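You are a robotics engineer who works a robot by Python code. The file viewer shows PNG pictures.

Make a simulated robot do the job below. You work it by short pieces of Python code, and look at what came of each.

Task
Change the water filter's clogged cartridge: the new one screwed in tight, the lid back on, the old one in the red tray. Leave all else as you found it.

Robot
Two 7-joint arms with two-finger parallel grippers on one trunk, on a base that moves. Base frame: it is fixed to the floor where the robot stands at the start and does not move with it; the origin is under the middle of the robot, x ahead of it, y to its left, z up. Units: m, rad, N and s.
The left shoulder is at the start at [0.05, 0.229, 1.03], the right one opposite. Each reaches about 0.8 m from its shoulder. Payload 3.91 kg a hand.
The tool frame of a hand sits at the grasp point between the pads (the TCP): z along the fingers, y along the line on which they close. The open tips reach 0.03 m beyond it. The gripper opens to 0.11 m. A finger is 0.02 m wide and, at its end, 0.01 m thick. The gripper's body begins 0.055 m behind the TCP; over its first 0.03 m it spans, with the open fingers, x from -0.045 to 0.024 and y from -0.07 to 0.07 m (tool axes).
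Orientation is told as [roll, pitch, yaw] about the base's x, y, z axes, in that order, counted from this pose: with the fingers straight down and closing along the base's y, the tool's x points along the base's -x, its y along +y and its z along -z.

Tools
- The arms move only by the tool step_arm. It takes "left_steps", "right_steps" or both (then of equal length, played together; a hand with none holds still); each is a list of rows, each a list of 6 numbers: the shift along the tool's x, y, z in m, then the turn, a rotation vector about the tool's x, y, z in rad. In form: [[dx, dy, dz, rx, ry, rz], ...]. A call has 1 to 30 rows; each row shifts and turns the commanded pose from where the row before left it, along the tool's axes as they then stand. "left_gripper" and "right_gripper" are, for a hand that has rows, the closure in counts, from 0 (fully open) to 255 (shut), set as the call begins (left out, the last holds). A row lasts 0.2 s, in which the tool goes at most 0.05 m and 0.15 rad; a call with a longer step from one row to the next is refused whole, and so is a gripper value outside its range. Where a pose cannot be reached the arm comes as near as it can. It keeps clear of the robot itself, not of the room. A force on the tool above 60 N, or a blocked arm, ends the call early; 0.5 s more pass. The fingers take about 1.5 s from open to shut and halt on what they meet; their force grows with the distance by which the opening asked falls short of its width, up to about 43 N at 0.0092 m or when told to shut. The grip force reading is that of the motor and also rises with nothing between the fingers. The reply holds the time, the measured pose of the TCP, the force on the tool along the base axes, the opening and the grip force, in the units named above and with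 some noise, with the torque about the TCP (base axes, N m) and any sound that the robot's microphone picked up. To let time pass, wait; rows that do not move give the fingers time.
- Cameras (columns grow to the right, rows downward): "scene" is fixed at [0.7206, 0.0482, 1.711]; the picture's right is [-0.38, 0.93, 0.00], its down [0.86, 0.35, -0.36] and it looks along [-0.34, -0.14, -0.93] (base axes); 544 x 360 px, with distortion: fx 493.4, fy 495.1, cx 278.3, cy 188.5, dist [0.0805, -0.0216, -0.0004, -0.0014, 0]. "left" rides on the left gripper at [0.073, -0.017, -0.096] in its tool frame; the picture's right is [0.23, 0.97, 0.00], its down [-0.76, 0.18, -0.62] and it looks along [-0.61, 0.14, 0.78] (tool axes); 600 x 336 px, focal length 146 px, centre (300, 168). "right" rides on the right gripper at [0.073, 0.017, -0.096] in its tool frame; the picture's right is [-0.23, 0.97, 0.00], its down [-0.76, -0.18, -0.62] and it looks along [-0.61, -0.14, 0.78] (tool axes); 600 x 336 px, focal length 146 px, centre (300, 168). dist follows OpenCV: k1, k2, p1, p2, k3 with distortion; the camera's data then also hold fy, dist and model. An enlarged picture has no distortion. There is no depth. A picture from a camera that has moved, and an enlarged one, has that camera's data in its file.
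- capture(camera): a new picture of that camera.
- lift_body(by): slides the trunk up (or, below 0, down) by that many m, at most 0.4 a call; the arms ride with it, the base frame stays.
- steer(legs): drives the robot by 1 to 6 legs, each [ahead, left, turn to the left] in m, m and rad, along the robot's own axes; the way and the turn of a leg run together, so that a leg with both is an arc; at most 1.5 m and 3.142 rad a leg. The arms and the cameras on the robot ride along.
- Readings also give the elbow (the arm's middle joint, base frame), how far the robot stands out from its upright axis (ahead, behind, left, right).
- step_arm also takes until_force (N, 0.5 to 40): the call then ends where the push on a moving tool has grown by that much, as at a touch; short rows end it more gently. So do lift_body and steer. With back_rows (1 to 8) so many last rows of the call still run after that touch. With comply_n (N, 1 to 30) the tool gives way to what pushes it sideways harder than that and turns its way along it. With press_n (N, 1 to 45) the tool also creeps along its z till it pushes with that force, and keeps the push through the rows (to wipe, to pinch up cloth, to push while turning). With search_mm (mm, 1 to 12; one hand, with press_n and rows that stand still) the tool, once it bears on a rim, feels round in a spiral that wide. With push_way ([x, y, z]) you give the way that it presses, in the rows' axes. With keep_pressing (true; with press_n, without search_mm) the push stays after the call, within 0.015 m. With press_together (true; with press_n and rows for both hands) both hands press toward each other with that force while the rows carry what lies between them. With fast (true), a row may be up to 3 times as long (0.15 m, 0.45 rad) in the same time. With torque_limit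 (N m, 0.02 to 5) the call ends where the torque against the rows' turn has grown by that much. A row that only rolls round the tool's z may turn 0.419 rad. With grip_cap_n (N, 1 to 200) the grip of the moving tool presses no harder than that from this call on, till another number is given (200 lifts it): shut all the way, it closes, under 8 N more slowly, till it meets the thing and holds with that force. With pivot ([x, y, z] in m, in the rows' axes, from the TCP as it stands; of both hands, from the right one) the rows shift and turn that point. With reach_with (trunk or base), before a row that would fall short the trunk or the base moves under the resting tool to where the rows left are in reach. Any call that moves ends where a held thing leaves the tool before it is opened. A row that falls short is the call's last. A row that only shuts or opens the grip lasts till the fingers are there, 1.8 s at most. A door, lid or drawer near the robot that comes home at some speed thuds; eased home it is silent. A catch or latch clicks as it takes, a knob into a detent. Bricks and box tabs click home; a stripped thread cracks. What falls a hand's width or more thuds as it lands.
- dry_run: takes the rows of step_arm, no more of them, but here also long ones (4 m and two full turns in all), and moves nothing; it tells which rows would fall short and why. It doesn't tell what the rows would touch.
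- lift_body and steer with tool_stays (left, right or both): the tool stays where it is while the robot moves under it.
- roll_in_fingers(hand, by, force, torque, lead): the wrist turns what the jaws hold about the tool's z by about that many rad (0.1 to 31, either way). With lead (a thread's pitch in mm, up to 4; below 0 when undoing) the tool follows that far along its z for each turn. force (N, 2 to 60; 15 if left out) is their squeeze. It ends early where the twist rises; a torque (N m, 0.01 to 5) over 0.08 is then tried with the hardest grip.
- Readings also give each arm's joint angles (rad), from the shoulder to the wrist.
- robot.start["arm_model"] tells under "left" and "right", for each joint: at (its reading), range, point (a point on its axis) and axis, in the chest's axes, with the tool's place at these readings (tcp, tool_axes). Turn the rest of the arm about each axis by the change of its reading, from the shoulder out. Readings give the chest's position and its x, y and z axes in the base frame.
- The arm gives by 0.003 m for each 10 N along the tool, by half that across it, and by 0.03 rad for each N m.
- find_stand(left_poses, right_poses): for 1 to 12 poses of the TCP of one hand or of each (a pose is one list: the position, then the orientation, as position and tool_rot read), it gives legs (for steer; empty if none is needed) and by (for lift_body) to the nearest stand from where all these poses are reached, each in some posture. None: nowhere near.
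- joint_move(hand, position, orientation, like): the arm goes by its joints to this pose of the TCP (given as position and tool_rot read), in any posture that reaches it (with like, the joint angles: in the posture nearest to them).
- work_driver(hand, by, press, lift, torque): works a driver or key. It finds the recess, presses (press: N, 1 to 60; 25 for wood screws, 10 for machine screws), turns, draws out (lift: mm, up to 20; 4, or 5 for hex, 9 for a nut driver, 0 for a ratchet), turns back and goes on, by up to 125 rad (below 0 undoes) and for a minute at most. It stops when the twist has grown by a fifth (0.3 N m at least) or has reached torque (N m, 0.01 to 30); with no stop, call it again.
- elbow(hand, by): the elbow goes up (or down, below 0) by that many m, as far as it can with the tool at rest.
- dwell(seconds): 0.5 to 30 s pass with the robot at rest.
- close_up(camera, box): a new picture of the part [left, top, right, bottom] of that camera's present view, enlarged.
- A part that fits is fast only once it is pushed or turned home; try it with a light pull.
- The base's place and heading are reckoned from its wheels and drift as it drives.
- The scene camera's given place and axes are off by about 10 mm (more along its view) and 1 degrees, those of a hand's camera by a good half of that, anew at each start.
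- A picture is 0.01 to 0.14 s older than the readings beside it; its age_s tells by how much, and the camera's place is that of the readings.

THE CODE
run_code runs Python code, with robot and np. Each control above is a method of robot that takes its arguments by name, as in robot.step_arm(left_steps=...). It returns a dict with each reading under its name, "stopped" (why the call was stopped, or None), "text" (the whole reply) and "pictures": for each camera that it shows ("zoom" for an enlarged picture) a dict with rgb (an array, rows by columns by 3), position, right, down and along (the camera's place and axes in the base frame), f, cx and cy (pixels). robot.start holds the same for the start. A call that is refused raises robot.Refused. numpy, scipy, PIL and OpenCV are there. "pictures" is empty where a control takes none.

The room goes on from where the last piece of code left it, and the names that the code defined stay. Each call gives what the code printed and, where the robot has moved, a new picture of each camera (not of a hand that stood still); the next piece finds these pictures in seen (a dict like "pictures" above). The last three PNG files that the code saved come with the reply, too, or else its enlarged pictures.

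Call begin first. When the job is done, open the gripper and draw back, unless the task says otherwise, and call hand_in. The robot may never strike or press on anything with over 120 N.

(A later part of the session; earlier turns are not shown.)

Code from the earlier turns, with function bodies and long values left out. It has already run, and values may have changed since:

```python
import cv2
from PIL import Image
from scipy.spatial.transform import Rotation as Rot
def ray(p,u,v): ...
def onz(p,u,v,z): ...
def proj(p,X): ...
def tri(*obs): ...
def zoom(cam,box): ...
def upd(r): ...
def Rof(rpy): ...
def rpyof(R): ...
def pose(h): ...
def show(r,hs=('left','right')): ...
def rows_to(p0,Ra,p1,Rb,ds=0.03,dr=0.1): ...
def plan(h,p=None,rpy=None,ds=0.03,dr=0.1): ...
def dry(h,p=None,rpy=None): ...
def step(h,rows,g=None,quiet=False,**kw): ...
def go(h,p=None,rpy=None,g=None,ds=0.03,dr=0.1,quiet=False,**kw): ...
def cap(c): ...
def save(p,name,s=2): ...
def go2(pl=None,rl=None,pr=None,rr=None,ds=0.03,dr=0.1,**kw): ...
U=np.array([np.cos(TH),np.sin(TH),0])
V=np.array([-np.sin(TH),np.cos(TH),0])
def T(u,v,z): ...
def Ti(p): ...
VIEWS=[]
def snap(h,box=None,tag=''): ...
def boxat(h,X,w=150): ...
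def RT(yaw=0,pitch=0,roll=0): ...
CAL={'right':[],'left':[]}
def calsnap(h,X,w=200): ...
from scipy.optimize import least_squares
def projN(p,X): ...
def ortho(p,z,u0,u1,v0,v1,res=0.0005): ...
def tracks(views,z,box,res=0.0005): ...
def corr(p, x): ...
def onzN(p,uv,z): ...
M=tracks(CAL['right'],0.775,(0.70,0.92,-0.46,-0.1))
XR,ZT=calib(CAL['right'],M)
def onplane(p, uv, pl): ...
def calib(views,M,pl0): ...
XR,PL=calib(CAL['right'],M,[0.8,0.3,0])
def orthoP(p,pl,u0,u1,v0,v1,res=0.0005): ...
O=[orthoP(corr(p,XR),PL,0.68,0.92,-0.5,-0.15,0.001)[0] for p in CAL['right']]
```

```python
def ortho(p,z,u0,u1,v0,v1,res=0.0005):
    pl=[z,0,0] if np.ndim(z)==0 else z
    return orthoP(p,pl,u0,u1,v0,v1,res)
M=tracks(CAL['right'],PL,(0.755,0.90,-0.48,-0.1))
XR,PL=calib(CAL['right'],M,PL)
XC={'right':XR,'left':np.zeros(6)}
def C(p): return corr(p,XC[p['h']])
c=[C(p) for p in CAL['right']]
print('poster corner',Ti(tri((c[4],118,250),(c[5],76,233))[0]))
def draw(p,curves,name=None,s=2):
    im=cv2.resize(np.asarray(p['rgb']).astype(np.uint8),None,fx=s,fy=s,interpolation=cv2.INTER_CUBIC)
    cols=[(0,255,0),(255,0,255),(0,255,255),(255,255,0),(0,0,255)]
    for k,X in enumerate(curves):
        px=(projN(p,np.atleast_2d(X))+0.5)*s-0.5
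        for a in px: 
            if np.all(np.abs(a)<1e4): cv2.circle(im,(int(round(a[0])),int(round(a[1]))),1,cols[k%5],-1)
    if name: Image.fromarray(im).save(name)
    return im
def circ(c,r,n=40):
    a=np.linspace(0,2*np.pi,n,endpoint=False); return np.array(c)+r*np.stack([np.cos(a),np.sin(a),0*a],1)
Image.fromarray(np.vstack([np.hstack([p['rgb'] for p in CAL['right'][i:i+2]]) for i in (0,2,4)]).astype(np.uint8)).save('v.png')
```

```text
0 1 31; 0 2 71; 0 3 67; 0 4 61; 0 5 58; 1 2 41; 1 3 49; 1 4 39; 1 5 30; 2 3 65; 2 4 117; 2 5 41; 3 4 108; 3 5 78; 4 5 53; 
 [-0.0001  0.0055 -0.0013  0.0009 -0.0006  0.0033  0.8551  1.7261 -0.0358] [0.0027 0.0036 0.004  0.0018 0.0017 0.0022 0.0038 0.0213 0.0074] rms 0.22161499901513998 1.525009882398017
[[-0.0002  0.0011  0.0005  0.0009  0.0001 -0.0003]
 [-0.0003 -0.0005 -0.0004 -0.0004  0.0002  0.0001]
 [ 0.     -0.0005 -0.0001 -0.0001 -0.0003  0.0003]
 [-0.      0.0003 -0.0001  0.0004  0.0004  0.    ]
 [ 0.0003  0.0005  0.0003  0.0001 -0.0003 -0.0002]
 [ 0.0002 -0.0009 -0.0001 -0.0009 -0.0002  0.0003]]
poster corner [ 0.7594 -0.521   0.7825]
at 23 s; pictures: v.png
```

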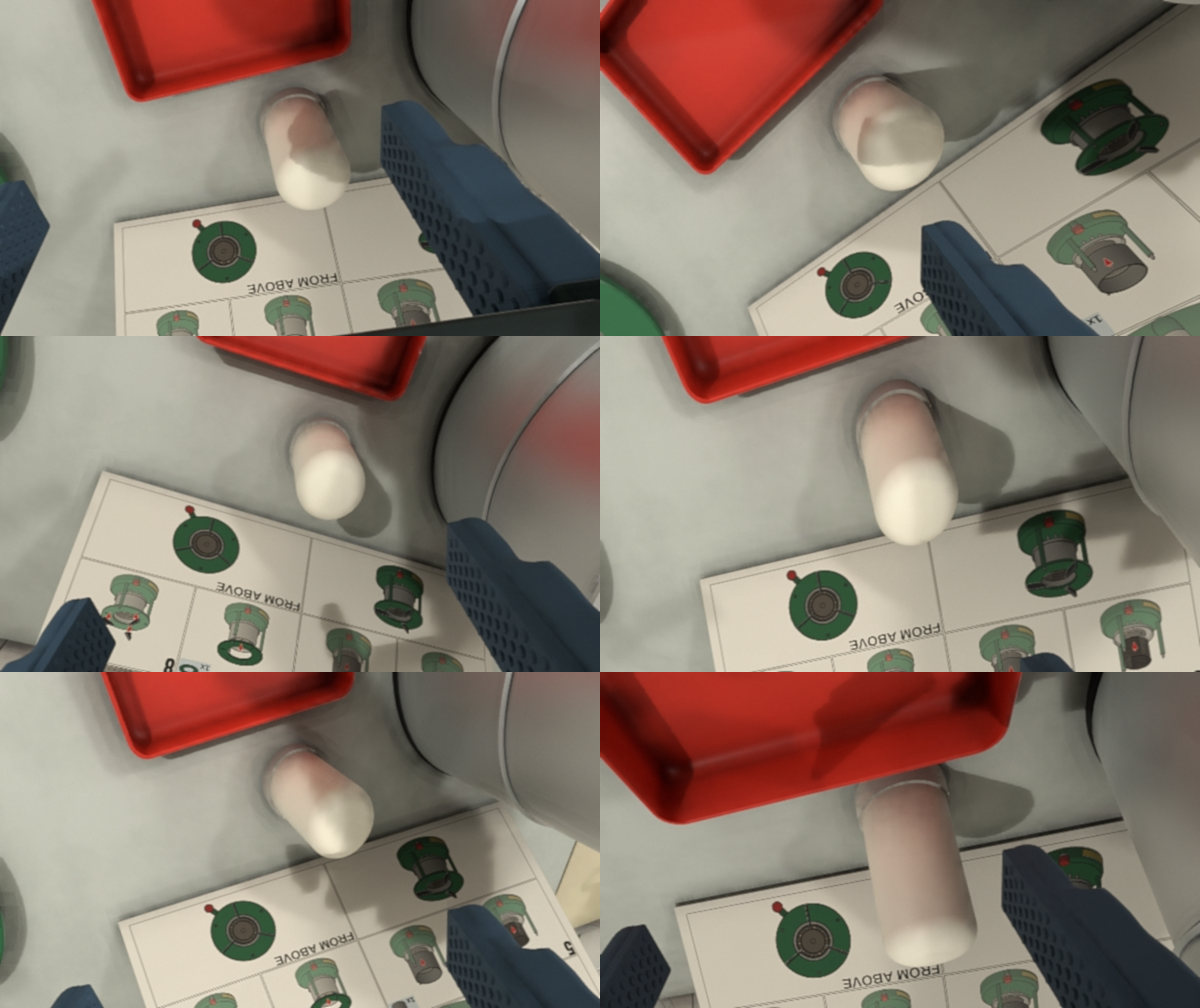

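```python
def fitcyl(obs,x0):
    def f(x):
        o=[]
        for p,u,v in obs:
            a,d=ray(p,u,v); n=np.array([-d[1],d[0]]);n/=np.linalg.norm(n)
            o.append(abs((x[:2]-a[:2])@n)-x[2])
        return np.array(o)
    s=least_squares(f,x0); return s.x,s.fun
obs=[(c[0],264,135),(c[0],275,180),(c[0],330,122),(c[0],348,168),(c[2],294,135),(c[2],358,120),(c[3],264,110),(c[3],275,168),(c[3],336,85),(c[3],356,148),(c[4],280,135),(c[4],303,165),(c[4],347,96),(c[4],367,124),(c[5],264,150),(c[5],284,255),(c[5],351,130),(c[5],375,240)]
x,res=fitcyl(obs,[0.73,-0.17,0.025]);print(x,res,Ti([x[0],x[1],0]))
NEW=x[:2].copy()
ims=[draw(c[i],[circ([*NEW,0.78],x[2]+0.002),circ([*NEW,0.80],x[2]),circ([*NEW,0.865],x[2]),[*NEW,0.88]],s=1) for i in (0,3,4,5)]
Image.fromarray(np.vstack([np.hstack(ims[:2]),np.hstack(ims[2:])])).save('v.png')
v0=C(VIEWS[0]);v1=C(VIEWS[1])
print('tray FR',Ti(tri((v0,141,250),(c[0],135,100),(c[3],103,67),(c[5],74,151))[0]))
print('tray FL',Ti(tri((v0,316,211),(c[0],348,50),(c[4],350,20),(c[5],400,68))[0]))
for uv in [(92,112),(293,53)]: print(Ti(onz(v0,*uv,0.81)))
```

```text
[ 0.7393 -0.1676  0.0257] [ 0.0029  0.002  -0.0008 -0.0036  0.0006  0.0009 -0.0012 -0.0002  0.0009
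 -0.0017 -0.0015  0.0015  0.0038 -0.0033 -0.0017 -0.0025  0.0029  0.001 ] [ 0.6832 -0.3283  0.    ]
tray FR [ 0.6264 -0.4485  0.8145]
tray FL [ 0.626  -0.2865  0.8122]
[ 0.5126 -0.4511  0.81  ]
[ 0.509 -0.288  0.81 ]
at 23 s; pictures: v.png
```

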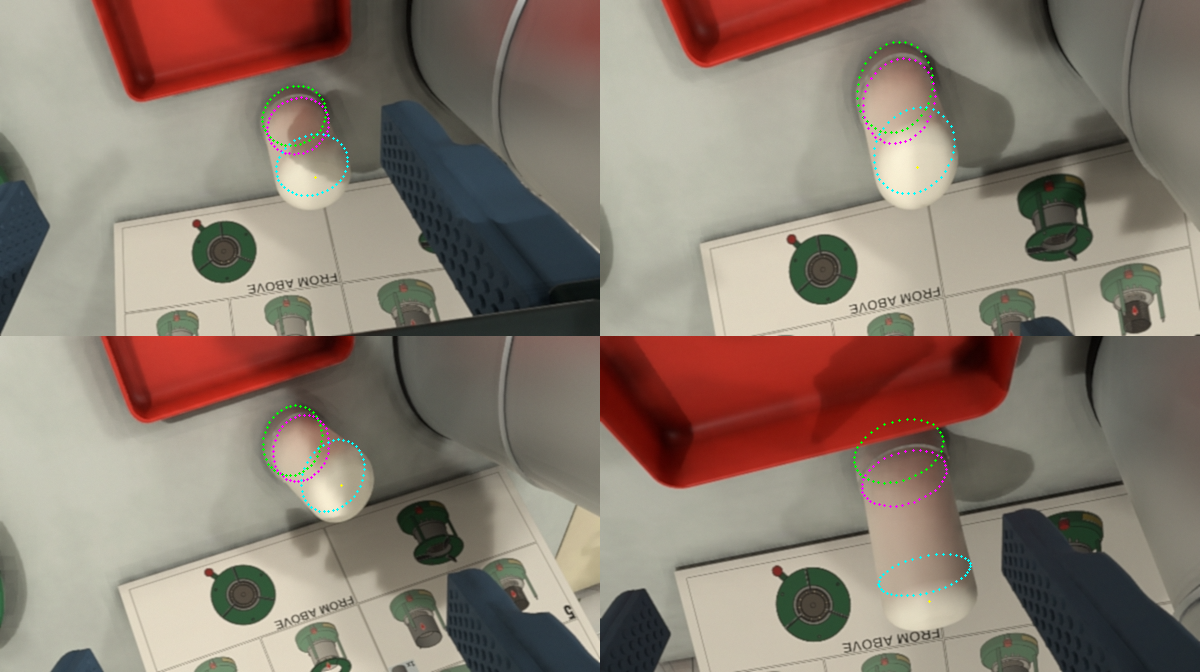

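```python
go('right',T(0.56,-0.39,1.0),RT(0,-0.3))
go('right',T(0.55,-0.33,1.14),RT(0.5,-0.1))
K=np.array([0.63,0.02,1.07])
robot.dwell(seconds=0.5)
k1=snap('right',boxat('right',K,110)); k1w=snap('right',boxat('right',K-[0.02,0,0.02],280))
go('left',T(0.54,-0.08,1.16),RT(0))
k2=snap('left',boxat('left',K,110)); k2w=snap('left',boxat('left',K-[0.02,0,0.02],280))
Image.fromarray(np.vstack([np.hstack([k1['rgb'],k1w['rgb']]),np.hstack([k2['rgb'],k2w['rgb']])]).astype(np.uint8)).save('v.png')
```

```text
t 23.5 stopped: None
  right [0.6333, -0.2563, 0.9998] [-0.003, -0.301, 0.222] F [0.0, 0.5, 0.7] M [-0.01, -0.03, 0.01] w 0.1098 g 0.1 q [1.848, 1.133, -2.073, 2.257, -1.93, 1.183, -1.939] elb [0.4877, -0.5423, 1.2602]
  >> right joints allow a turn about the tool's z of: [5.061, -1.047]
t 25.2 stopped: None
  right [0.6104, -0.1969, 1.1405] [0.005, -0.098, 0.729] F [-1.1, 0.1, 0.4] M [-0.02, 0.01, 0.01] w 0.1098 g 0.0 q [2.084, 0.925, -1.824, 2.1, -1.281, 1.477, -2.512] elb [0.5142, -0.4998, 1.3259]
  >> right joints allow a turn about the tool's z of: [5.76, -0.524]
t 27.1 stopped: None
  left [0.5446, 0.0422, 1.1606] [0.001, 0.0, 0.228] F [0.0, -0.9, 0.3] M [-0.01, 0.03, 0.02] w 0.11 g 0.0 q [2.096, 0.454, -1.768, 1.892, -1.11, 1.473, -1.772] elb [0.4053, 0.3092, 1.3712]
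  >> left joints allow a turn about the tool's z of: [1.222, -5.411]
at 27 s; pictures: scene, right, left, v.png
```

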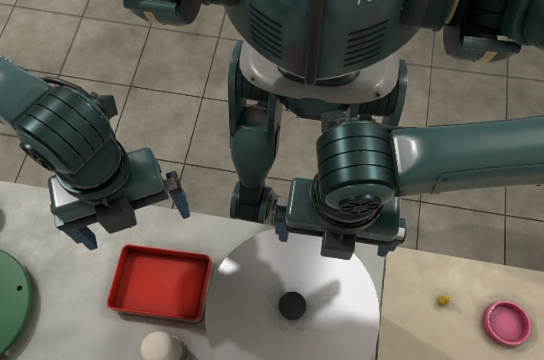

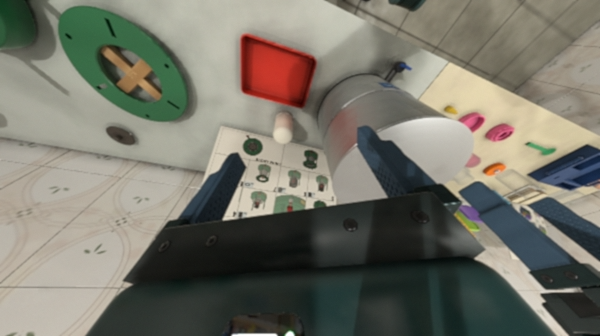

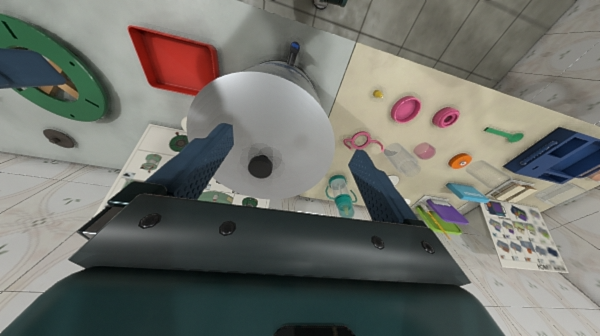

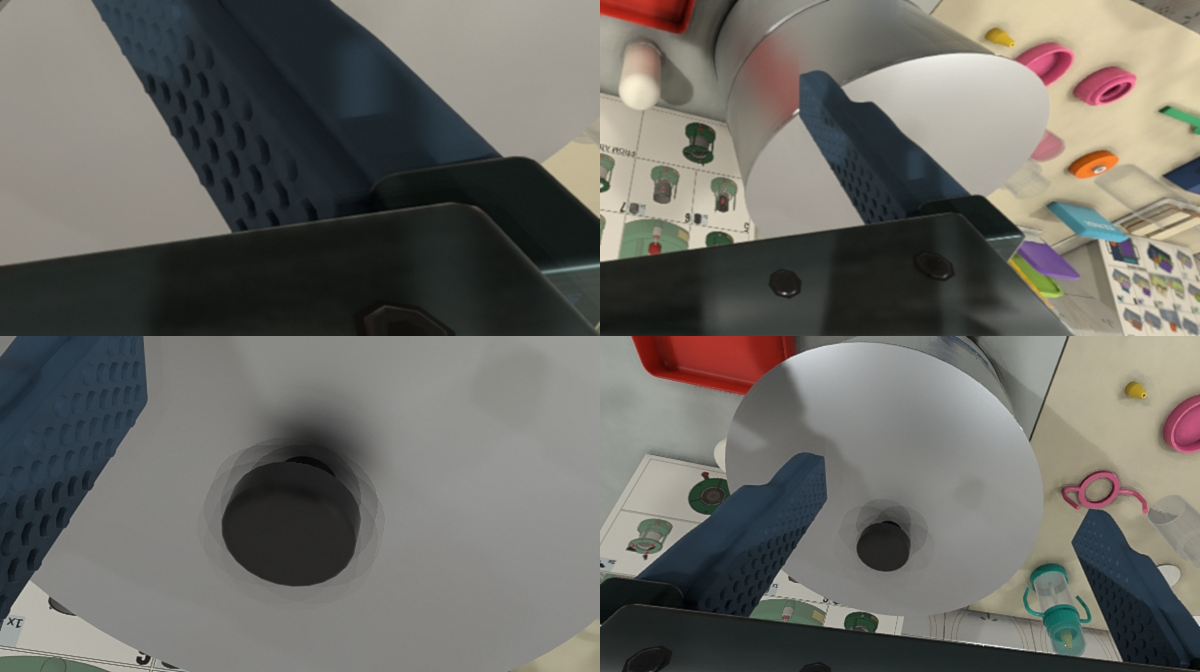

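```python
go('right',T(0.52,-0.40,1.14),RT(0,0),quiet=True)
XP=T(0.83,-0.3,0.9)
go('left',T(0.56,0.06,1.17),RT(-0.9,-0.3),quiet=True)
go('left',T(0.53,0.08,1.06),RT(-1.0,-0.7))
robot.dwell(seconds=0.5)
k3=snap('left',boxat('left',K,100)); k3w=snap('left',boxat('left',K-[0.0,0,0.04],260))
```

```text
t 32.4 stopped: None
  left [0.5185, 0.193, 1.1261] [-0.016, -0.47, -0.676] F [0.3, -0.7, -0.9] M [0.0, -0.01, 0.01] w 0.11 g 0.0 q [1.094, 1.159, -0.773, 2.262, -1.536, 1.492, -3.009] elb [0.2489, 0.4382, 1.1787]
  >> left hand out of reach, approached as far as the arm can: row 3 (row 3: joint 7 at its end (1 is at the shoulder); short by 0.023 m and 0.087 rad)
  >> left joints allow a turn about the tool's z of: [0.0, -5.934]
at 33 s; pictures: scene, right, left, 069_zoom.png, 071_zoom.png
```

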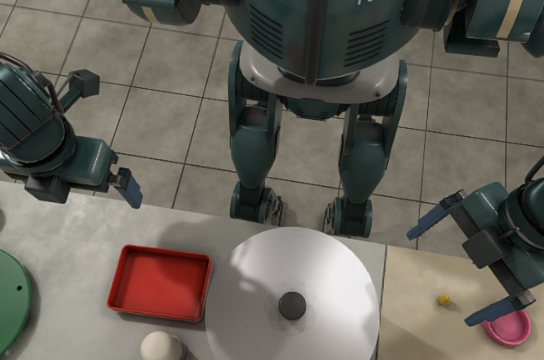

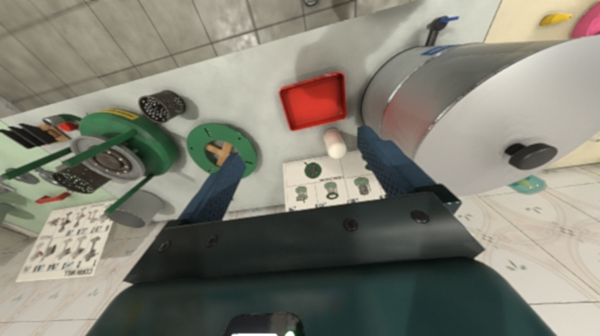

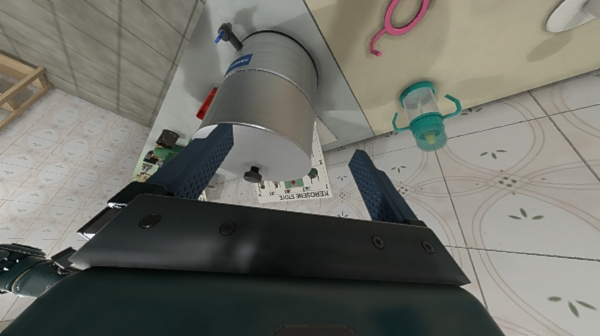

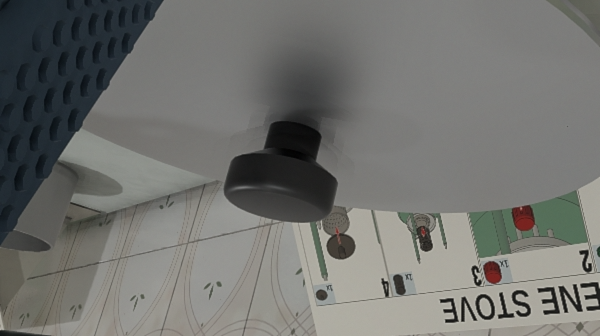

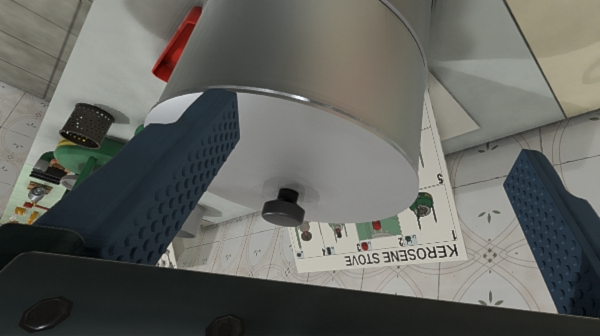

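```python
k4=snap('right',boxat('right',K,130))
def fitcirc(obs,x0,fixz=None,fixr=None):
    def f(x):
        z=x[2] if fixz is None else fixz; r=x[3] if fixr is None else fixr
        return np.array([np.linalg.norm(onz(p,u,v,z)[:2]-x[:2])-r for p,u,v in obs])
    s=least_squares(f,x0); return s.x,s.fun
a=C(VIEWS[1]);b=C(k1w);d=C(k2w);e=C(k3w)
obsR=[(a,u,v) for u,v in [(350,37),(420,60),(453,130),(430,200),(350,298),(88,280),(140,147),(240,65)]]+[(b,u,v) for u,v in [(350,54),(420,68),(448,110),(410,175),(146,200),(170,140),(280,68)]]
obsL=[(d,u,v) for u,v in [(255,7),(165,40),(126,115),(350,28),(420,95),(443,170),(415,240),(320,279),(230,262)]]+[(e,u,v) for u,v in [(330,111),(400,152),(419,190),(400,211),(340,223),(150,113),(255,94)]]
for o in (obsR,obsL,obsR+obsL): print(fitcirc(o,[0.63,0.02,1.05,0.115]))
print('knob top',tri((a,283,262),(C(k3),279,204),(C(k2),289,199)))
print('stem base',tri((C(k3),295,131),(a,264,252)))
```

```text
(array([0.6288, 0.0235, 1.0437, 0.1173]), array([ 0.0002, -0.0002,  0.0013, -0.001 ,  0.0002, -0.0008,  0.0005,
        0.0013, -0.0008, -0.0021,  0.0002,  0.0003, -0.0001,  0.0005,
        0.0005]))
(array([0.6285, 0.0171, 1.0399, 0.121 ]), array([-0.0018, -0.0011,  0.0014, -0.0011, -0.0018,  0.001 ,  0.0044,
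        0.0026,  0.003 ,  0.0007, -0.0002, -0.0018, -0.0057, -0.0019,
        0.0032, -0.0009]))
(array([0.6266, 0.0218, 1.0431, 0.1177]), array([-0.0023, -0.0017,  0.0014,  0.0002,  0.0029, -0.0022, -0.0027,
       -0.0019, -0.0042, -0.0049, -0.0011,  0.0012, -0.0003, -0.0018,
       -0.003 ,  0.0024,  0.0047,  0.0078,  0.001 , -0.0022, -0.0014,
        0.0011,  0.0015,  0.0053,  0.0034,  0.0013, -0.0018, -0.007 ,
       -0.0042,  0.0062,  0.0024]))
knob top (array([0.6264, 0.0186, 1.0852]), [0.001, 0.0019, 0.0009])
stem base (array([0.6262, 0.0208, 1.0601]), [0.0052, 0.0052])
at 33 s; pictures: 074_zoom.png
```

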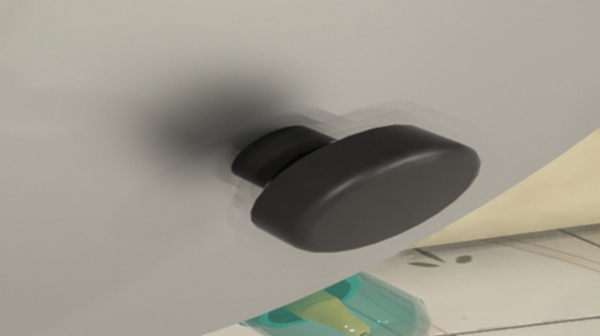

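```python
kk=C(k4)
print('top',tri((a,283,262),(kk,372,195)))
print('stem',tri((a,264,252),(kk,285,155)))
KC=np.array([0.628,0.022])
ims=[draw(p,[circ([*KC,1.083],0.0175),circ([*KC,1.072],0.0175),circ([*KC,1.057],0.009),circ([*KC,1.044],0.1173,120)],s=1) for p in (a,kk,C(k3),C(k2))]
Image.fromarray(np.vstack([np.hstack(ims[:2]),np.hstack(ims[2:])])).save('v.png')
go('left',T(0.56,0.04,1.18),RT(-0.5,-0.1),quiet=True)
go('left',[*KC,1.14],RT(0,0))
```

```text
top (array([0.6286, 0.0229, 1.0817]), [0.0003, 0.0003])
stem (array([0.6304, 0.0256, 1.0596]), [0.0012, 0.0012])
t 36.3 stopped: None
  left [0.6259, 0.0213, 1.1408] [0.0, 0.0, 0.223] F [0.8, 0.1, 0.5] M [0.01, -0.02, 0.01] w 0.11 g 0.1 q [1.702, 0.276, -1.426, 1.534, -1.447, 1.756, -1.864] elb [0.4644, 0.2694, 1.2734]
  >> left joints allow a turn about the tool's z of: [1.047, -5.411]
at 36 s; pictures: scene, left, v.png
```

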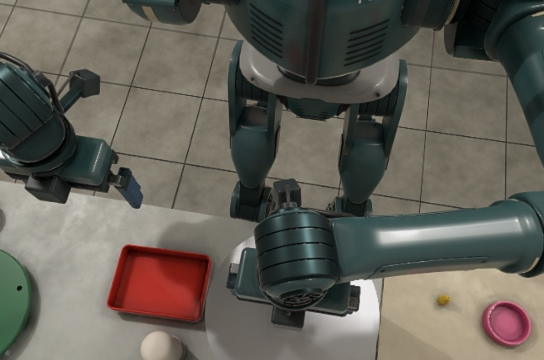

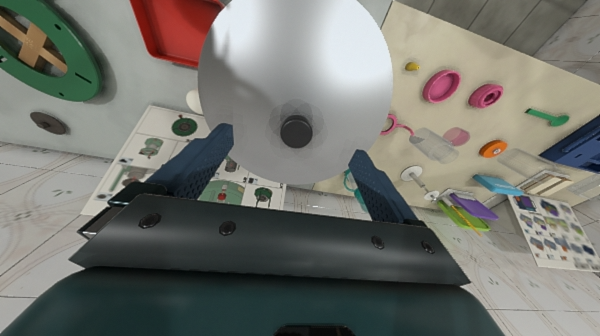

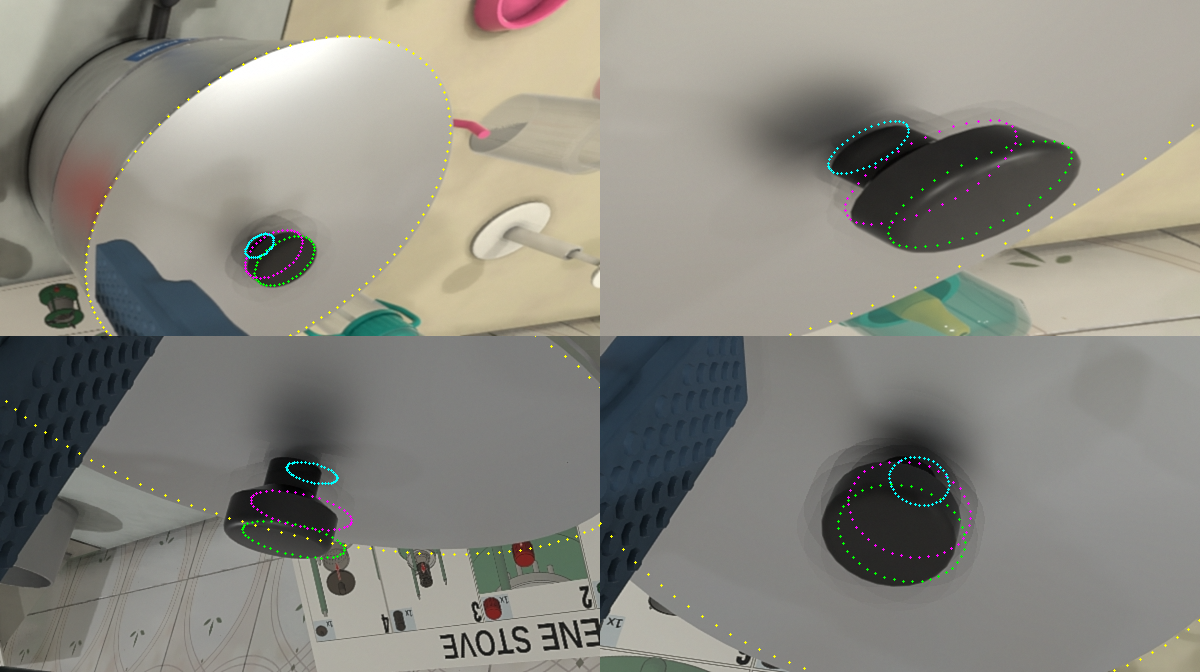

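```python
KC=np.array([0.629,0.023])
def gw(w): return int(np.clip(round(255*(1-w/0.11)),0,255))
def fine(h,p,R=None,n=2,tol=0.0008,**kw):
    for i in range(n):
        p0,_=pose(h)
        if np.linalg.norm(np.array(p)-p0)<tol and i>0: break
        r=go(h,p,R,quiet=True,**kw)
        if r['stopped']: break
    show(r,(h,)); return r
go('left',[*KC,1.125],RT(0),g=gw(0.06),quiet=True)
r=go('left',[*KC,1.094],RT(0),ds=0.01,until_force=6)
a1=snap('right',boxat('right',K+[0,0,0.01],170)); a2=snap('left',[220,90,380,200])
```

```text
t 38.8 stopped: None
  left [0.6281, 0.023, 1.0955] [-0.001, 0.006, 0.223] F [-0.1, -1.7, 0.1] M [0.01, 0.02, 0.0] w 0.0602 g 0.0 q [1.627, 0.291, -1.473, 1.564, -1.513, 1.686, -1.864] elb [0.4666, 0.2714, 1.2468]
  >> left joints allow a turn about the tool's z of: [1.047, -4.887]
at 39 s; pictures: scene, left, 081_zoom.png, 082_zoom.png
```

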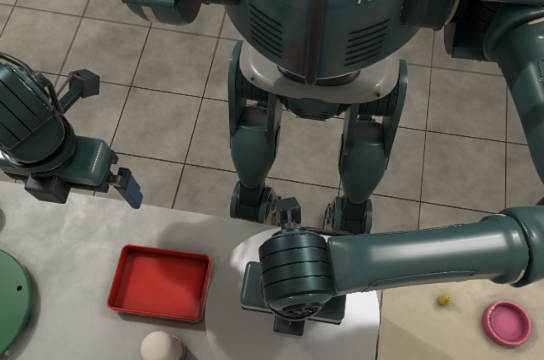

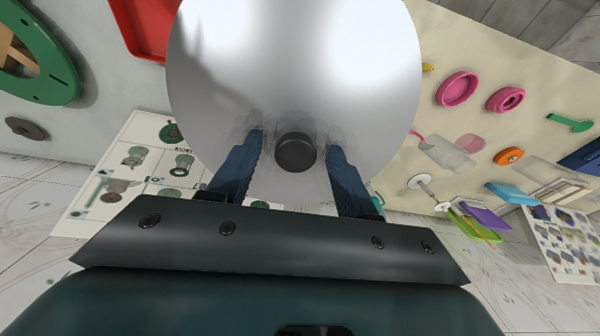

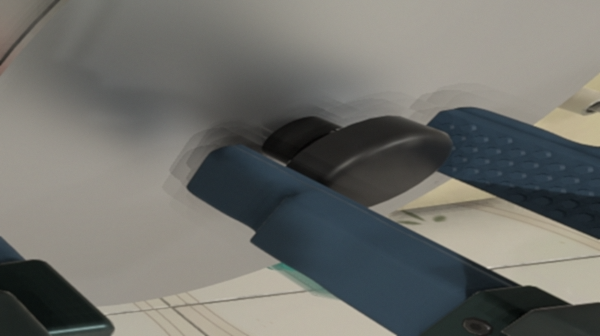

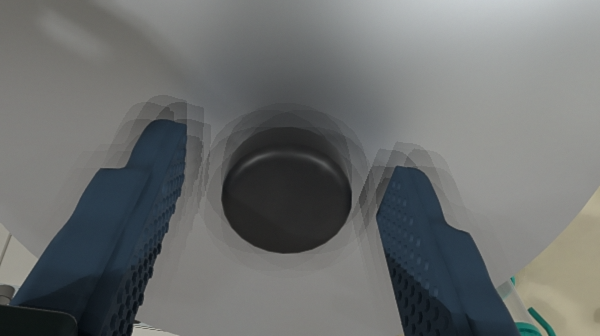

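```python
r=go('left',[*KC,1.0925],RT(0),ds=0.004,until_force=5)
Z=[0.]*6
r=step('left',[Z],g=255,grip_cap_n=35)
r=step('left',[Z]*3)
LIDPOSE=pose('left')
r=step('left',[[0,0,-0.003,0,0,0]]*5+[Z]*3,until_force=20)
a1=snap('right',[380,20,600,200])
```

```text
t 39.4 stopped: None
  left [0.6299, 0.023, 1.0917] [0.001, -0.004, 0.224] F [-0.1, 0.1, -1.0] M [0.0, 0.0, -0.01] w 0.0602 g 0.0 q [1.623, 0.293, -1.478, 1.571, -1.525, 1.677, -1.862] elb [0.464, 0.274, 1.2467]
  >> left joints allow a turn about the tool's z of: [1.047, -4.887]
t 40.8 stopped: None
  left [0.63, 0.0229, 1.0918] [-0.001, -0.004, 0.224] F [-0.2, 0.2, -0.4] M [0.01, 0.0, 0.04] w 0.0348 g 33.8 q [1.623, 0.293, -1.478, 1.569, -1.525, 1.677, -1.862] elb [0.464, 0.274, 1.2467]
  >> left joints allow a turn about the tool's z of: [1.047, -4.887]
t 41.4 stopped: None
  left [0.63, 0.0229, 1.0918] [-0.001, -0.004, 0.224] F [-0.3, -0.2, -1.1] M [-0.01, 0.04, 0.01] w 0.0347 g 33.9 q [1.623, 0.293, -1.478, 1.569, -1.525, 1.677, -1.862] elb [0.464, 0.274, 1.2467]
  >> left joints allow a turn about the tool's z of: [1.047, -4.887]
t 43.2 stopped: None
  left [0.6296, 0.0252, 1.1067] [-0.001, -0.006, 0.224] F [0.2, 0.4, -2.6] M [0.01, 0.05, 0.0] w 0.0347 g 33.7 q [1.642, 0.291, -1.473, 1.564, -1.506, 1.688, -1.866] elb [0.4656, 0.2708, 1.2584]
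  >> left joints allow a turn about the tool's z of: [1.047, -4.887]
at 43 s; pictures: scene, left, 088_zoom.png
```

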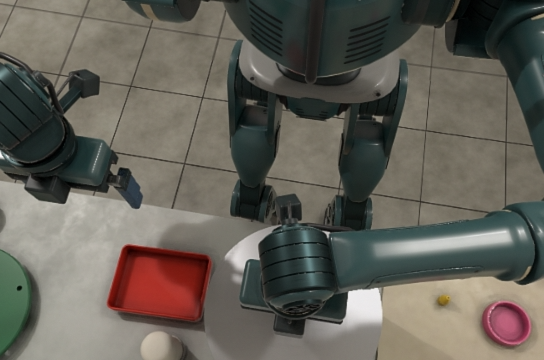

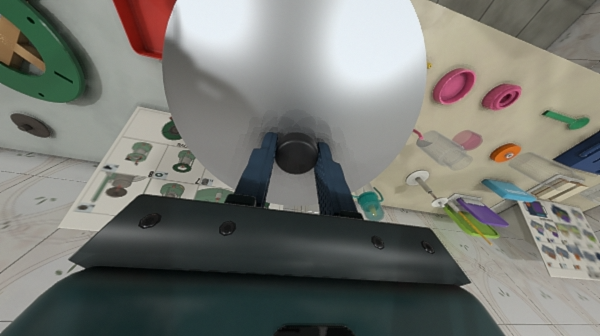

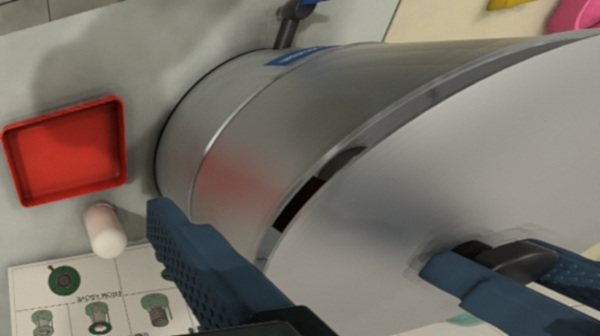

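```python
r=go('left',[0.63,0.023,1.16],RT(0),ds=0.01,until_force=12)
a1=snap('right',[380,20,600,200])
if not r['stopped']:
    r=go('left',T(0.58,0.18,1.16),RT(0),ds=0.02)
```

```text
t 45.9 stopped: None
  left [0.629, 0.0223, 1.1615] [-0.001, -0.004, 0.224] F [-0.3, -0.5, -2.4] M [0.02, 0.01, -0.04] w 0.0347 g 33.9 q [1.728, 0.265, -1.414, 1.51, -1.433, 1.775, -1.874] elb [0.4646, 0.2672, 1.2845]
  >> left joints allow a turn about the tool's z of: [1.047, -5.411]
t 49.5 stopped: None
  left [0.5248, 0.3045, 1.1597] [0.001, 0.002, 0.228] F [0.4, -0.5, -3.2] M [0.01, 0.01, 0.01] w 0.0347 g 34.5 q [1.778, 1.126, -1.431, 1.855, -1.386, 1.861, -2.375] elb [0.2709, 0.4327, 1.2603]
  >> left joints allow a turn about the tool's z of: [0.524, -5.411]
at 49 s; pictures: scene, left, 091_zoom.png
```

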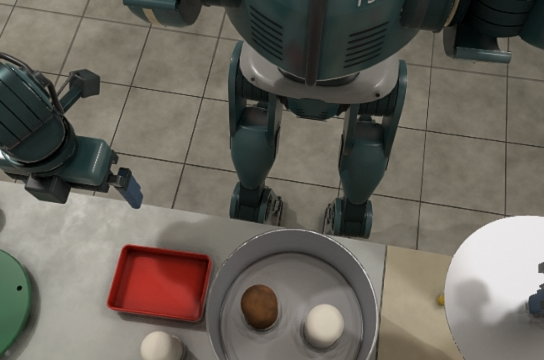

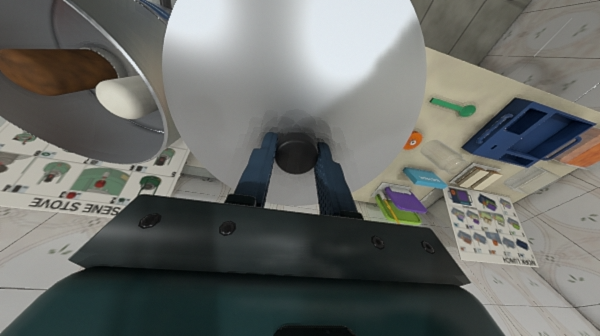

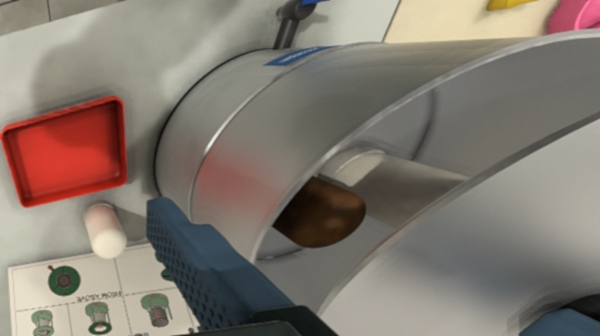

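```python
s_in=zoom('scene',[190,215,400,360])
XI=np.array([0.635,0.0,0.98])
INS=[]
for (u,v,z,yaw,pit) in [(0.56,-0.25,1.15,0,0),(0.60,-0.16,1.13,0,0),(0.68,-0.16,1.13,0,0),(0.67,-0.10,1.14,-0.8,0)]:
    r=go('right',T(u,v,z),RT(yaw,pit),quiet=True); show(r,('right',))
    upd(robot.dwell(seconds=0.5))
    INS.append(snap('right',boxat('right',XI,220)))
Image.fromarray(np.vstack([np.hstack([p['rgb'] for p in INS[i:i+2]]) for i in (0,2)]).astype(np.uint8)).save('v.png')
save(s_in,'s.png')
```

```text
t 51.1 stopped: None
  right [0.6009, -0.1188, 1.1475] [-0.005, -0.003, 0.227] F [0.4, 0.4, 0.7] M [0.02, 0.01, -0.02] w 0.1098 g 0.0 q [2.098, 0.607, -1.833, 1.923, -1.155, 1.482, -1.904] elb [0.5484, -0.4136, 1.3597]
  >> right joints allow a turn about the tool's z of: [5.236, -1.047]
t 52.8 stopped: None
  right [0.6196, -0.0228, 1.1303] [0.002, 0.004, 0.228] F [-0.5, 0.3, -0.4] M [0.02, -0.01, -0.03] w 0.1098 g 0.1 q [2.0, 0.298, -1.817, 1.627, -1.162, 1.447, -1.895] elb [0.5706, -0.3184, 1.3514]
  >> right joints allow a turn about the tool's z of: [5.411, -1.047]
t 54.4 stopped: None
  right [0.6991, -0.0047, 1.1295] [0.004, 0.002, 0.228] F [0.2, 0.1, 0.0] M [0.0, -0.03, 0.03] w 0.1098 g 0.1 q [1.925, 0.182, -1.836, 1.241, -1.175, 1.504, -2.147] elb [0.5787, -0.2785, 1.3313]
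  >> right joints allow a turn about the tool's z of: [5.411, -0.873]
t 57.1 stopped: None
  right [0.6762, 0.0519, 1.1413] [-0.007, -0.008, -0.586] F [-0.7, 0.0, 0.8] M [0.02, -0.01, -0.01] w 0.1098 g 0.1 q [1.983, -0.007, -1.897, 1.103, -1.059, 1.494, -1.312] elb [0.5605, -0.2265, 1.3491]
  >> right joints allow a turn about the tool's z of: [4.538, -1.745]
at 58 s; pictures: scene, right, v.png, s.png
```

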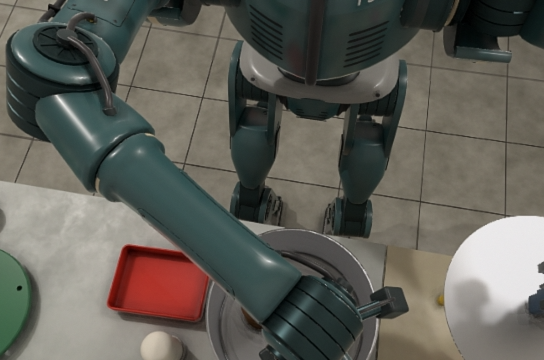

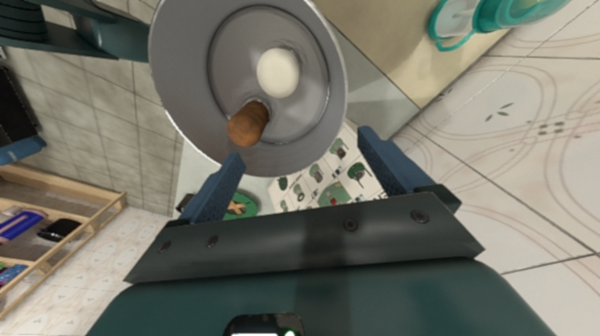

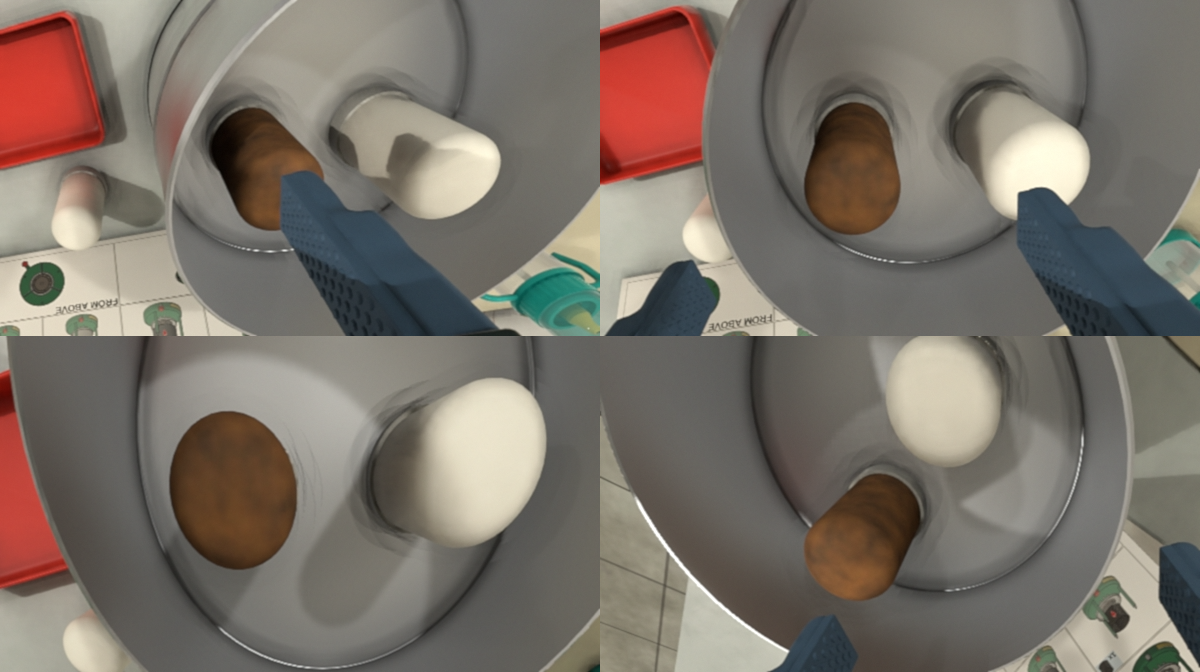

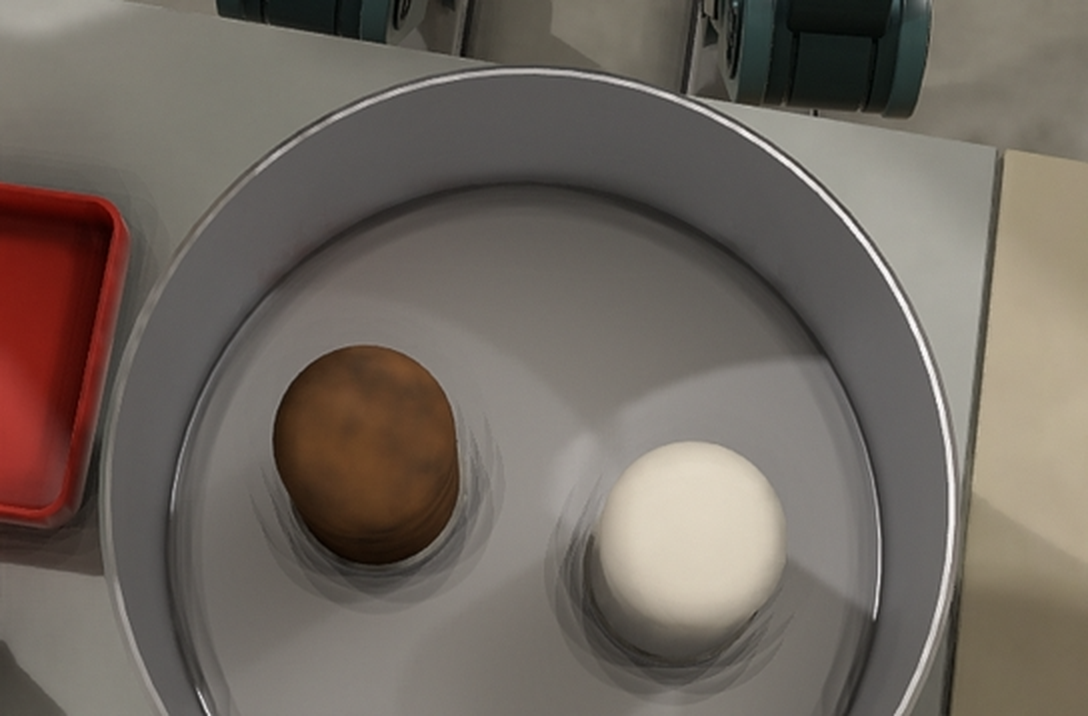

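```python
from scipy.spatial import ConvexHull
I=[C(p) for p in INS]
def brown(p):
    im=np.asarray(p['rgb']).astype(float); m=((im[...,0]-im[...,2])/(im[...,0]+im[...,2]+10)>0.17)&(im[...,1]>0.42*im[...,0])
    m=cv2.morphologyEx(m.astype(np.uint8),cv2.MORPH_OPEN,np.ones((5,5)))
    cs,_=cv2.findContours(m,cv2.RETR_EXTERNAL,cv2.CHAIN_APPROX_NONE); return max(cs,key=cv2.contourArea)[:,0].astype(float)
def model(x):
    cx,cy,r,z0,z1,h=x; P=[circ([cx,cy,z0],r,48)]
    for t in np.linspace(0,np.pi/2,12): P.append(circ([cx,cy,z1-h+h*np.sin(t)],r*np.cos(t)+1e-5,48))
    return np.vstack(P)
def sd(p,P,pts):
    H=ConvexHull(projN(p,P)); return (pts@H.equations[:,:2].T+H.equations[:,2]).max(1)
CT=[brown(p)[::6] for p in I]
CT[0]=CT[0][~((CT[0][:,0]>275)&(CT[0][:,1]>165))&~((CT[0][:,0]<245)&(CT[0][:,1]<165))]
s=least_squares(lambda x:np.concatenate([sd(p,model(x),c_) for p,c_ in zip(I,CT)]),[0.63,-0.025,0.025,0.92,1.02,0.015],loss='soft_l1',x_scale=0.001)
print(s.x,np.sqrt(np.mean(s.fun**2))); OLD=s.x.copy()
print('floor',fitcirc([(I[2],u,v) for u,v in [(138,60),(150,190),(230,303),(320,332),(420,295),(533,40)]]+[(I[1],u,v) for u,v in [(165,100),(300,262),(400,232),(487,70),(180,20)]]+[(I[3],u,v) for u,v in [(153,40),(185,160),(355,254),(450,200),(483,90)]],[0.63,0.02,0.91,0.11]))
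print('rim',fitcirc([(I[2],u,v) for u,v in [(14,50),(50,210),(110,325)]]+[(I[1],u,v) for u,v in [(106,140),(135,10),(150,265),(592,150),(540,250)]]+[(I[3],u,v) for u,v in [(40,165),(150,295),(530,100),(500,230),(430,315)]],[0.63,0.02,1.04,0.11]))
ims=[draw(p,[c3 for c3 in [circ([*OLD[:2],OLD[3]],OLD[2]),circ([*OLD[:2],OLD[4]-OLD[5]],OLD[2]),[*OLD[:2],OLD[4]]]],s=1) for p in I]
Image.fromarray(np.vstack([np.hstack(ims[:2]),np.hstack(ims[2:])])).save('v.png')
```

```text
[ 0.6327 -0.0271  0.0255  0.9373  1.04    0.0248] 1.4024232307483573
floor (array([0.6284, 0.0204, 0.921 , 0.1129]), array([-0.0012,  0.0015,  0.0016,  0.0009, -0.0011,  0.0006, -0.0021,
       -0.0006, -0.0011,  0.0014,  0.0006, -0.0005,  0.0006, -0.0001,
        0.0003, -0.0007]))
rim (array([0.63  , 0.0169, 1.0395, 0.1142]), array([-0.0013,  0.002 ,  0.0078, -0.0018,  0.0009, -0.0074, -0.0005,
       -0.0006,  0.0001,  0.0012,  0.003 , -0.0019, -0.0016]))
at 58 s; pictures: v.png
```

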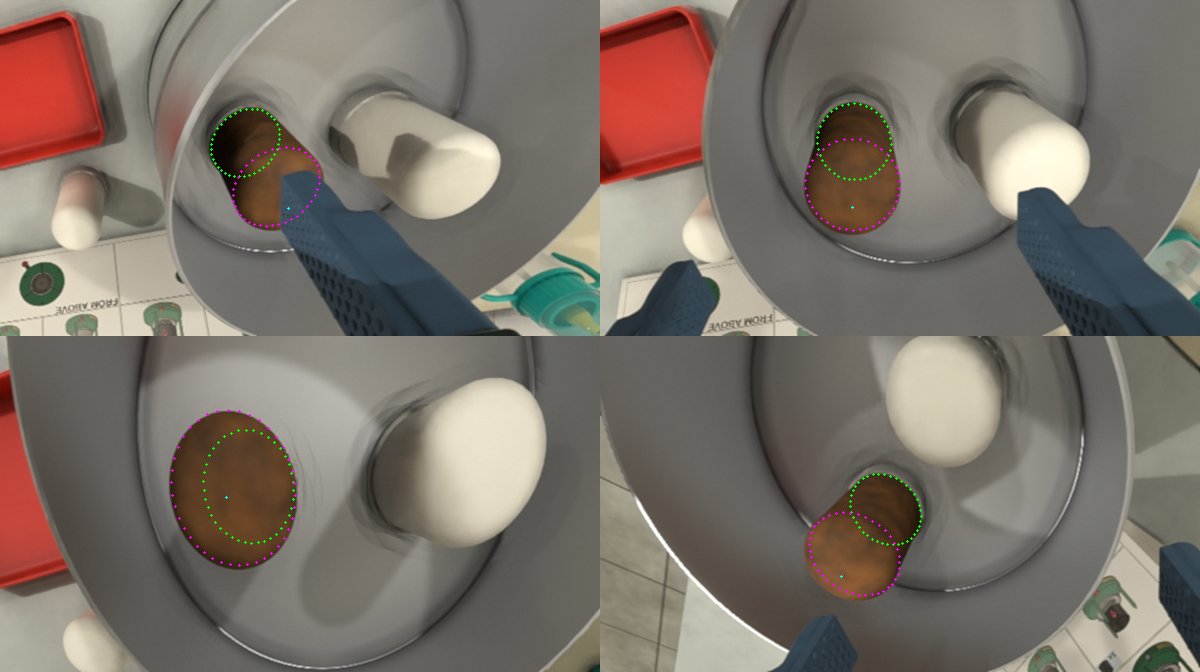

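```python
OC=OLD[:2].copy()
go('right',[*OC,1.11],RT(-1.57),g=gw(0.072),quiet=True)
fine('right',[*OC,1.085],RT(-1.57))
r=go('right',[*OC,1.008],RT(-1.57),ds=0.01,until_force=6)
a1=snap('right',[200,70,400,210])
```

```text
t 60.3 stopped: None
  right [0.633, -0.0271, 1.0851] [-0.007, -0.001, -1.35] F [0.7, 0.0, -0.2] M [-0.02, 0.03, -0.07] w 0.072 g 0.0 q [2.072, 0.241, -2.068, 1.623, -1.066, 1.227, -0.4] elb [0.5661, -0.3038, 1.3697]
  >> right joints allow a turn about the tool's z of: [3.665, -2.618]
t 63.7 stopped: None
  right [0.6323, -0.0278, 1.0087] [0.0, -0.001, -1.341] F [0.1, 0.5, -0.1] M [-0.01, 0.01, 0.05] w 0.072 g 0.1 q [1.957, 0.204, -2.162, 1.639, -1.176, 1.073, -0.356] elb [0.5807, -0.2926, 1.3352]
  >> right joints allow a turn about the tool's z of: [3.665, -2.618]
at 64 s; pictures: scene, right, 115_zoom.png
```

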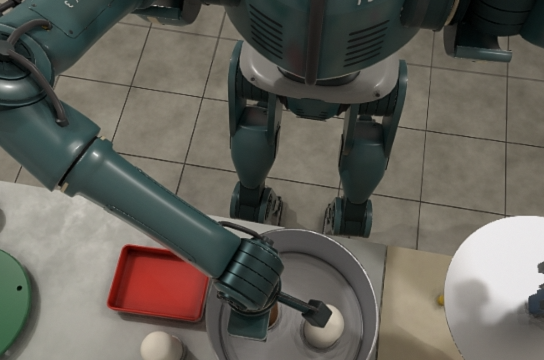

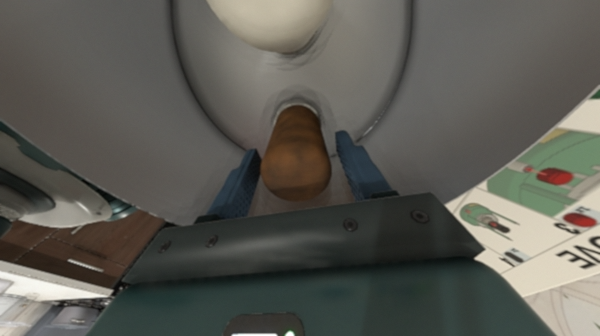

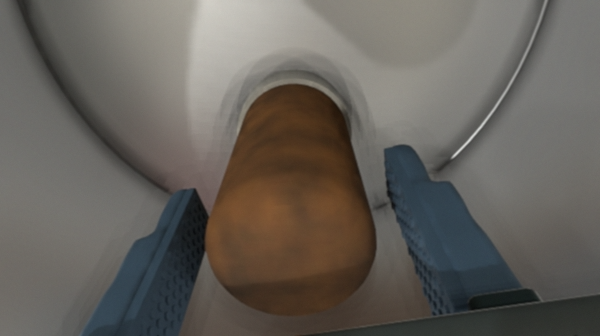

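```python
def probe(h,capn=10,w=0.062):
    r0=step(h,[Z]*4,quiet=True)
    step(h,[Z],g=255,grip_cap_n=capn,quiet=True)
    r=step(h,[Z]*4,quiet=True)
    p,R=pose(h); F=np.array(r[h+'_force'])-np.array(r0[h+'_force'])
    print('pos',r0[h+'_position'],'->',r[h+'_position'],'rot',r[h+'_tool_rot'],'F',F,'Ftool',R.T@F,'M',r[h+'_moment'],'w',r[h+'_gripper_width'],r[h+'_grip_force'])
    if w: step(h,[Z],g=gw(w),quiet=True)
    return p,R,F
pa=probe('right')
go('right',[*OC,1.008],RT(-3.1),dr=0.14,until_force=8)
pb=probe('right',w=None)
```

```text
pos [0.6323, -0.0277, 1.0089] -> [0.6328, -0.0275, 1.0088] rot [0.001, -0.001, -1.341] F [1.  1.2 0.2] Ftool [ 0.9405  1.2472 -0.1997] M [0.0, -0.01, 0.01] w 0.0509 11.4
t 70.8 stopped: None
  right [0.6327, -0.0265, 1.0082] [-0.001, -0.002, -2.88] F [0.5, 0.3, 0.3] M [0.03, 0.01, 0.0] w 0.0616 g 0.0 q [2.03, 0.143, -2.271, 1.63, -1.059, 0.983, 1.126] elb [0.5692, -0.275, 1.3603]
  >> right joints allow a turn about the tool's z of: [2.094, -4.189]
pos [0.6329, -0.0266, 1.0084] -> [0.6317, -0.0252, 1.0074] rot [-0.003, -0.002, -2.876] F [-0.6  4.   0.6] Ftool [ 0.4698 -4.019  -0.5889] M [-0.04, 0.0, -0.03] w 0.0508 12.0
at 74 s; pictures: scene, right
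```

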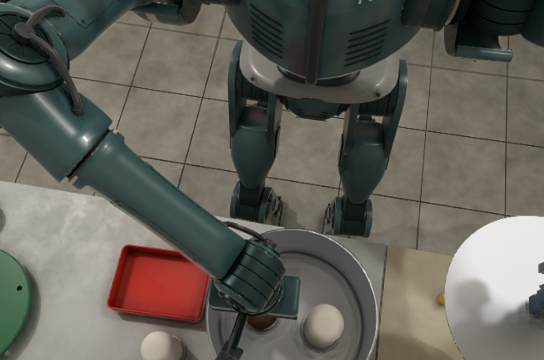

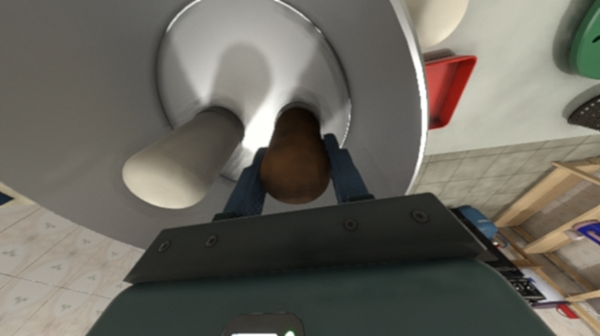

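```python
OC=T(Ti(pa[0])[0],Ti(pb[0])[1],0)[:2]; print(OC)
step('right',[Z],g=gw(0.062),quiet=True)
fine('right',[*OC,1.008],RT(-3.1))
pb=probe('right',capn=30,w=None)
ref=zoom('scene',[280,240,400,360])
def brief(r,h='right'):
    print(r['time'],r[h+'_position'],r[h+'_tool_rot'],'F',r[h+'_force'],'M',r[h+'_moment'],r[h+'_gripper_width'],r['stopped'],[l for l in r['text'].split('\n') if not l.startswith(('time','left','right','trunk','robot x','stands','chest','at '))])
for i in range(4):
    r=step('right',[[0,0,0,0,0,-0.025]]*2+[Z]*2,quiet=True,torque_limit=1.0); brief(r)
    if r['stopped']: break
now=zoom('scene',[280,240,400,360])
```

```text
[ 0.6322 -0.0251]
t 75.8 stopped: None
  right [0.6326, -0.0244, 1.0081] [0.006, 0.0, -2.876] F [0.4, -0.6, 0.0] M [-0.05, -0.03, 0.02] w 0.0628 g 0.0 q [2.03, 0.133, -2.267, 1.625, -1.058, 0.99, 1.127] elb [0.5708, -0.2713, 1.3553]
  >> right joints allow a turn about the tool's z of: [2.094, -4.189]
pos [0.6325, -0.0244, 1.0082] -> [0.6322, -0.0259, 1.0085] rot [0.006, 0.0, -2.876] F [ 0.  -2.9 -0.4] Ftool [-0.7612  2.7959  0.4168] M [0.05, -0.02, 0.01] w 0.0505 24.0
79.8 [0.6321, -0.0259, 1.0085] [0.007, 0.001, -2.84] F [0.8, -3.9, 0.7] M [0.01, 0.0, -0.34] 0.0505 None []
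80.7 [0.6321, -0.0259, 1.0086] [0.007, -0.001, -2.785] F [0.8, -2.6, -0.6] M [0.06, 0.0, -0.27] 0.0505 None []
81.6 [0.6321, -0.0259, 1.0086] [0.006, 0.002, -2.737] F [0.2, -2.3, 0.0] M [0.06, -0.02, -0.28] 0.0505 None []
82.5 [0.6321, -0.0259, 1.0086] [0.007, -0.001, -2.686] F [0.7, -2.3, -0.2] M [0.07, -0.01, -0.19] 0.0505 None []
at 83 s; pictures: scene, right, 132_zoom.png, 137_zoom.png
```

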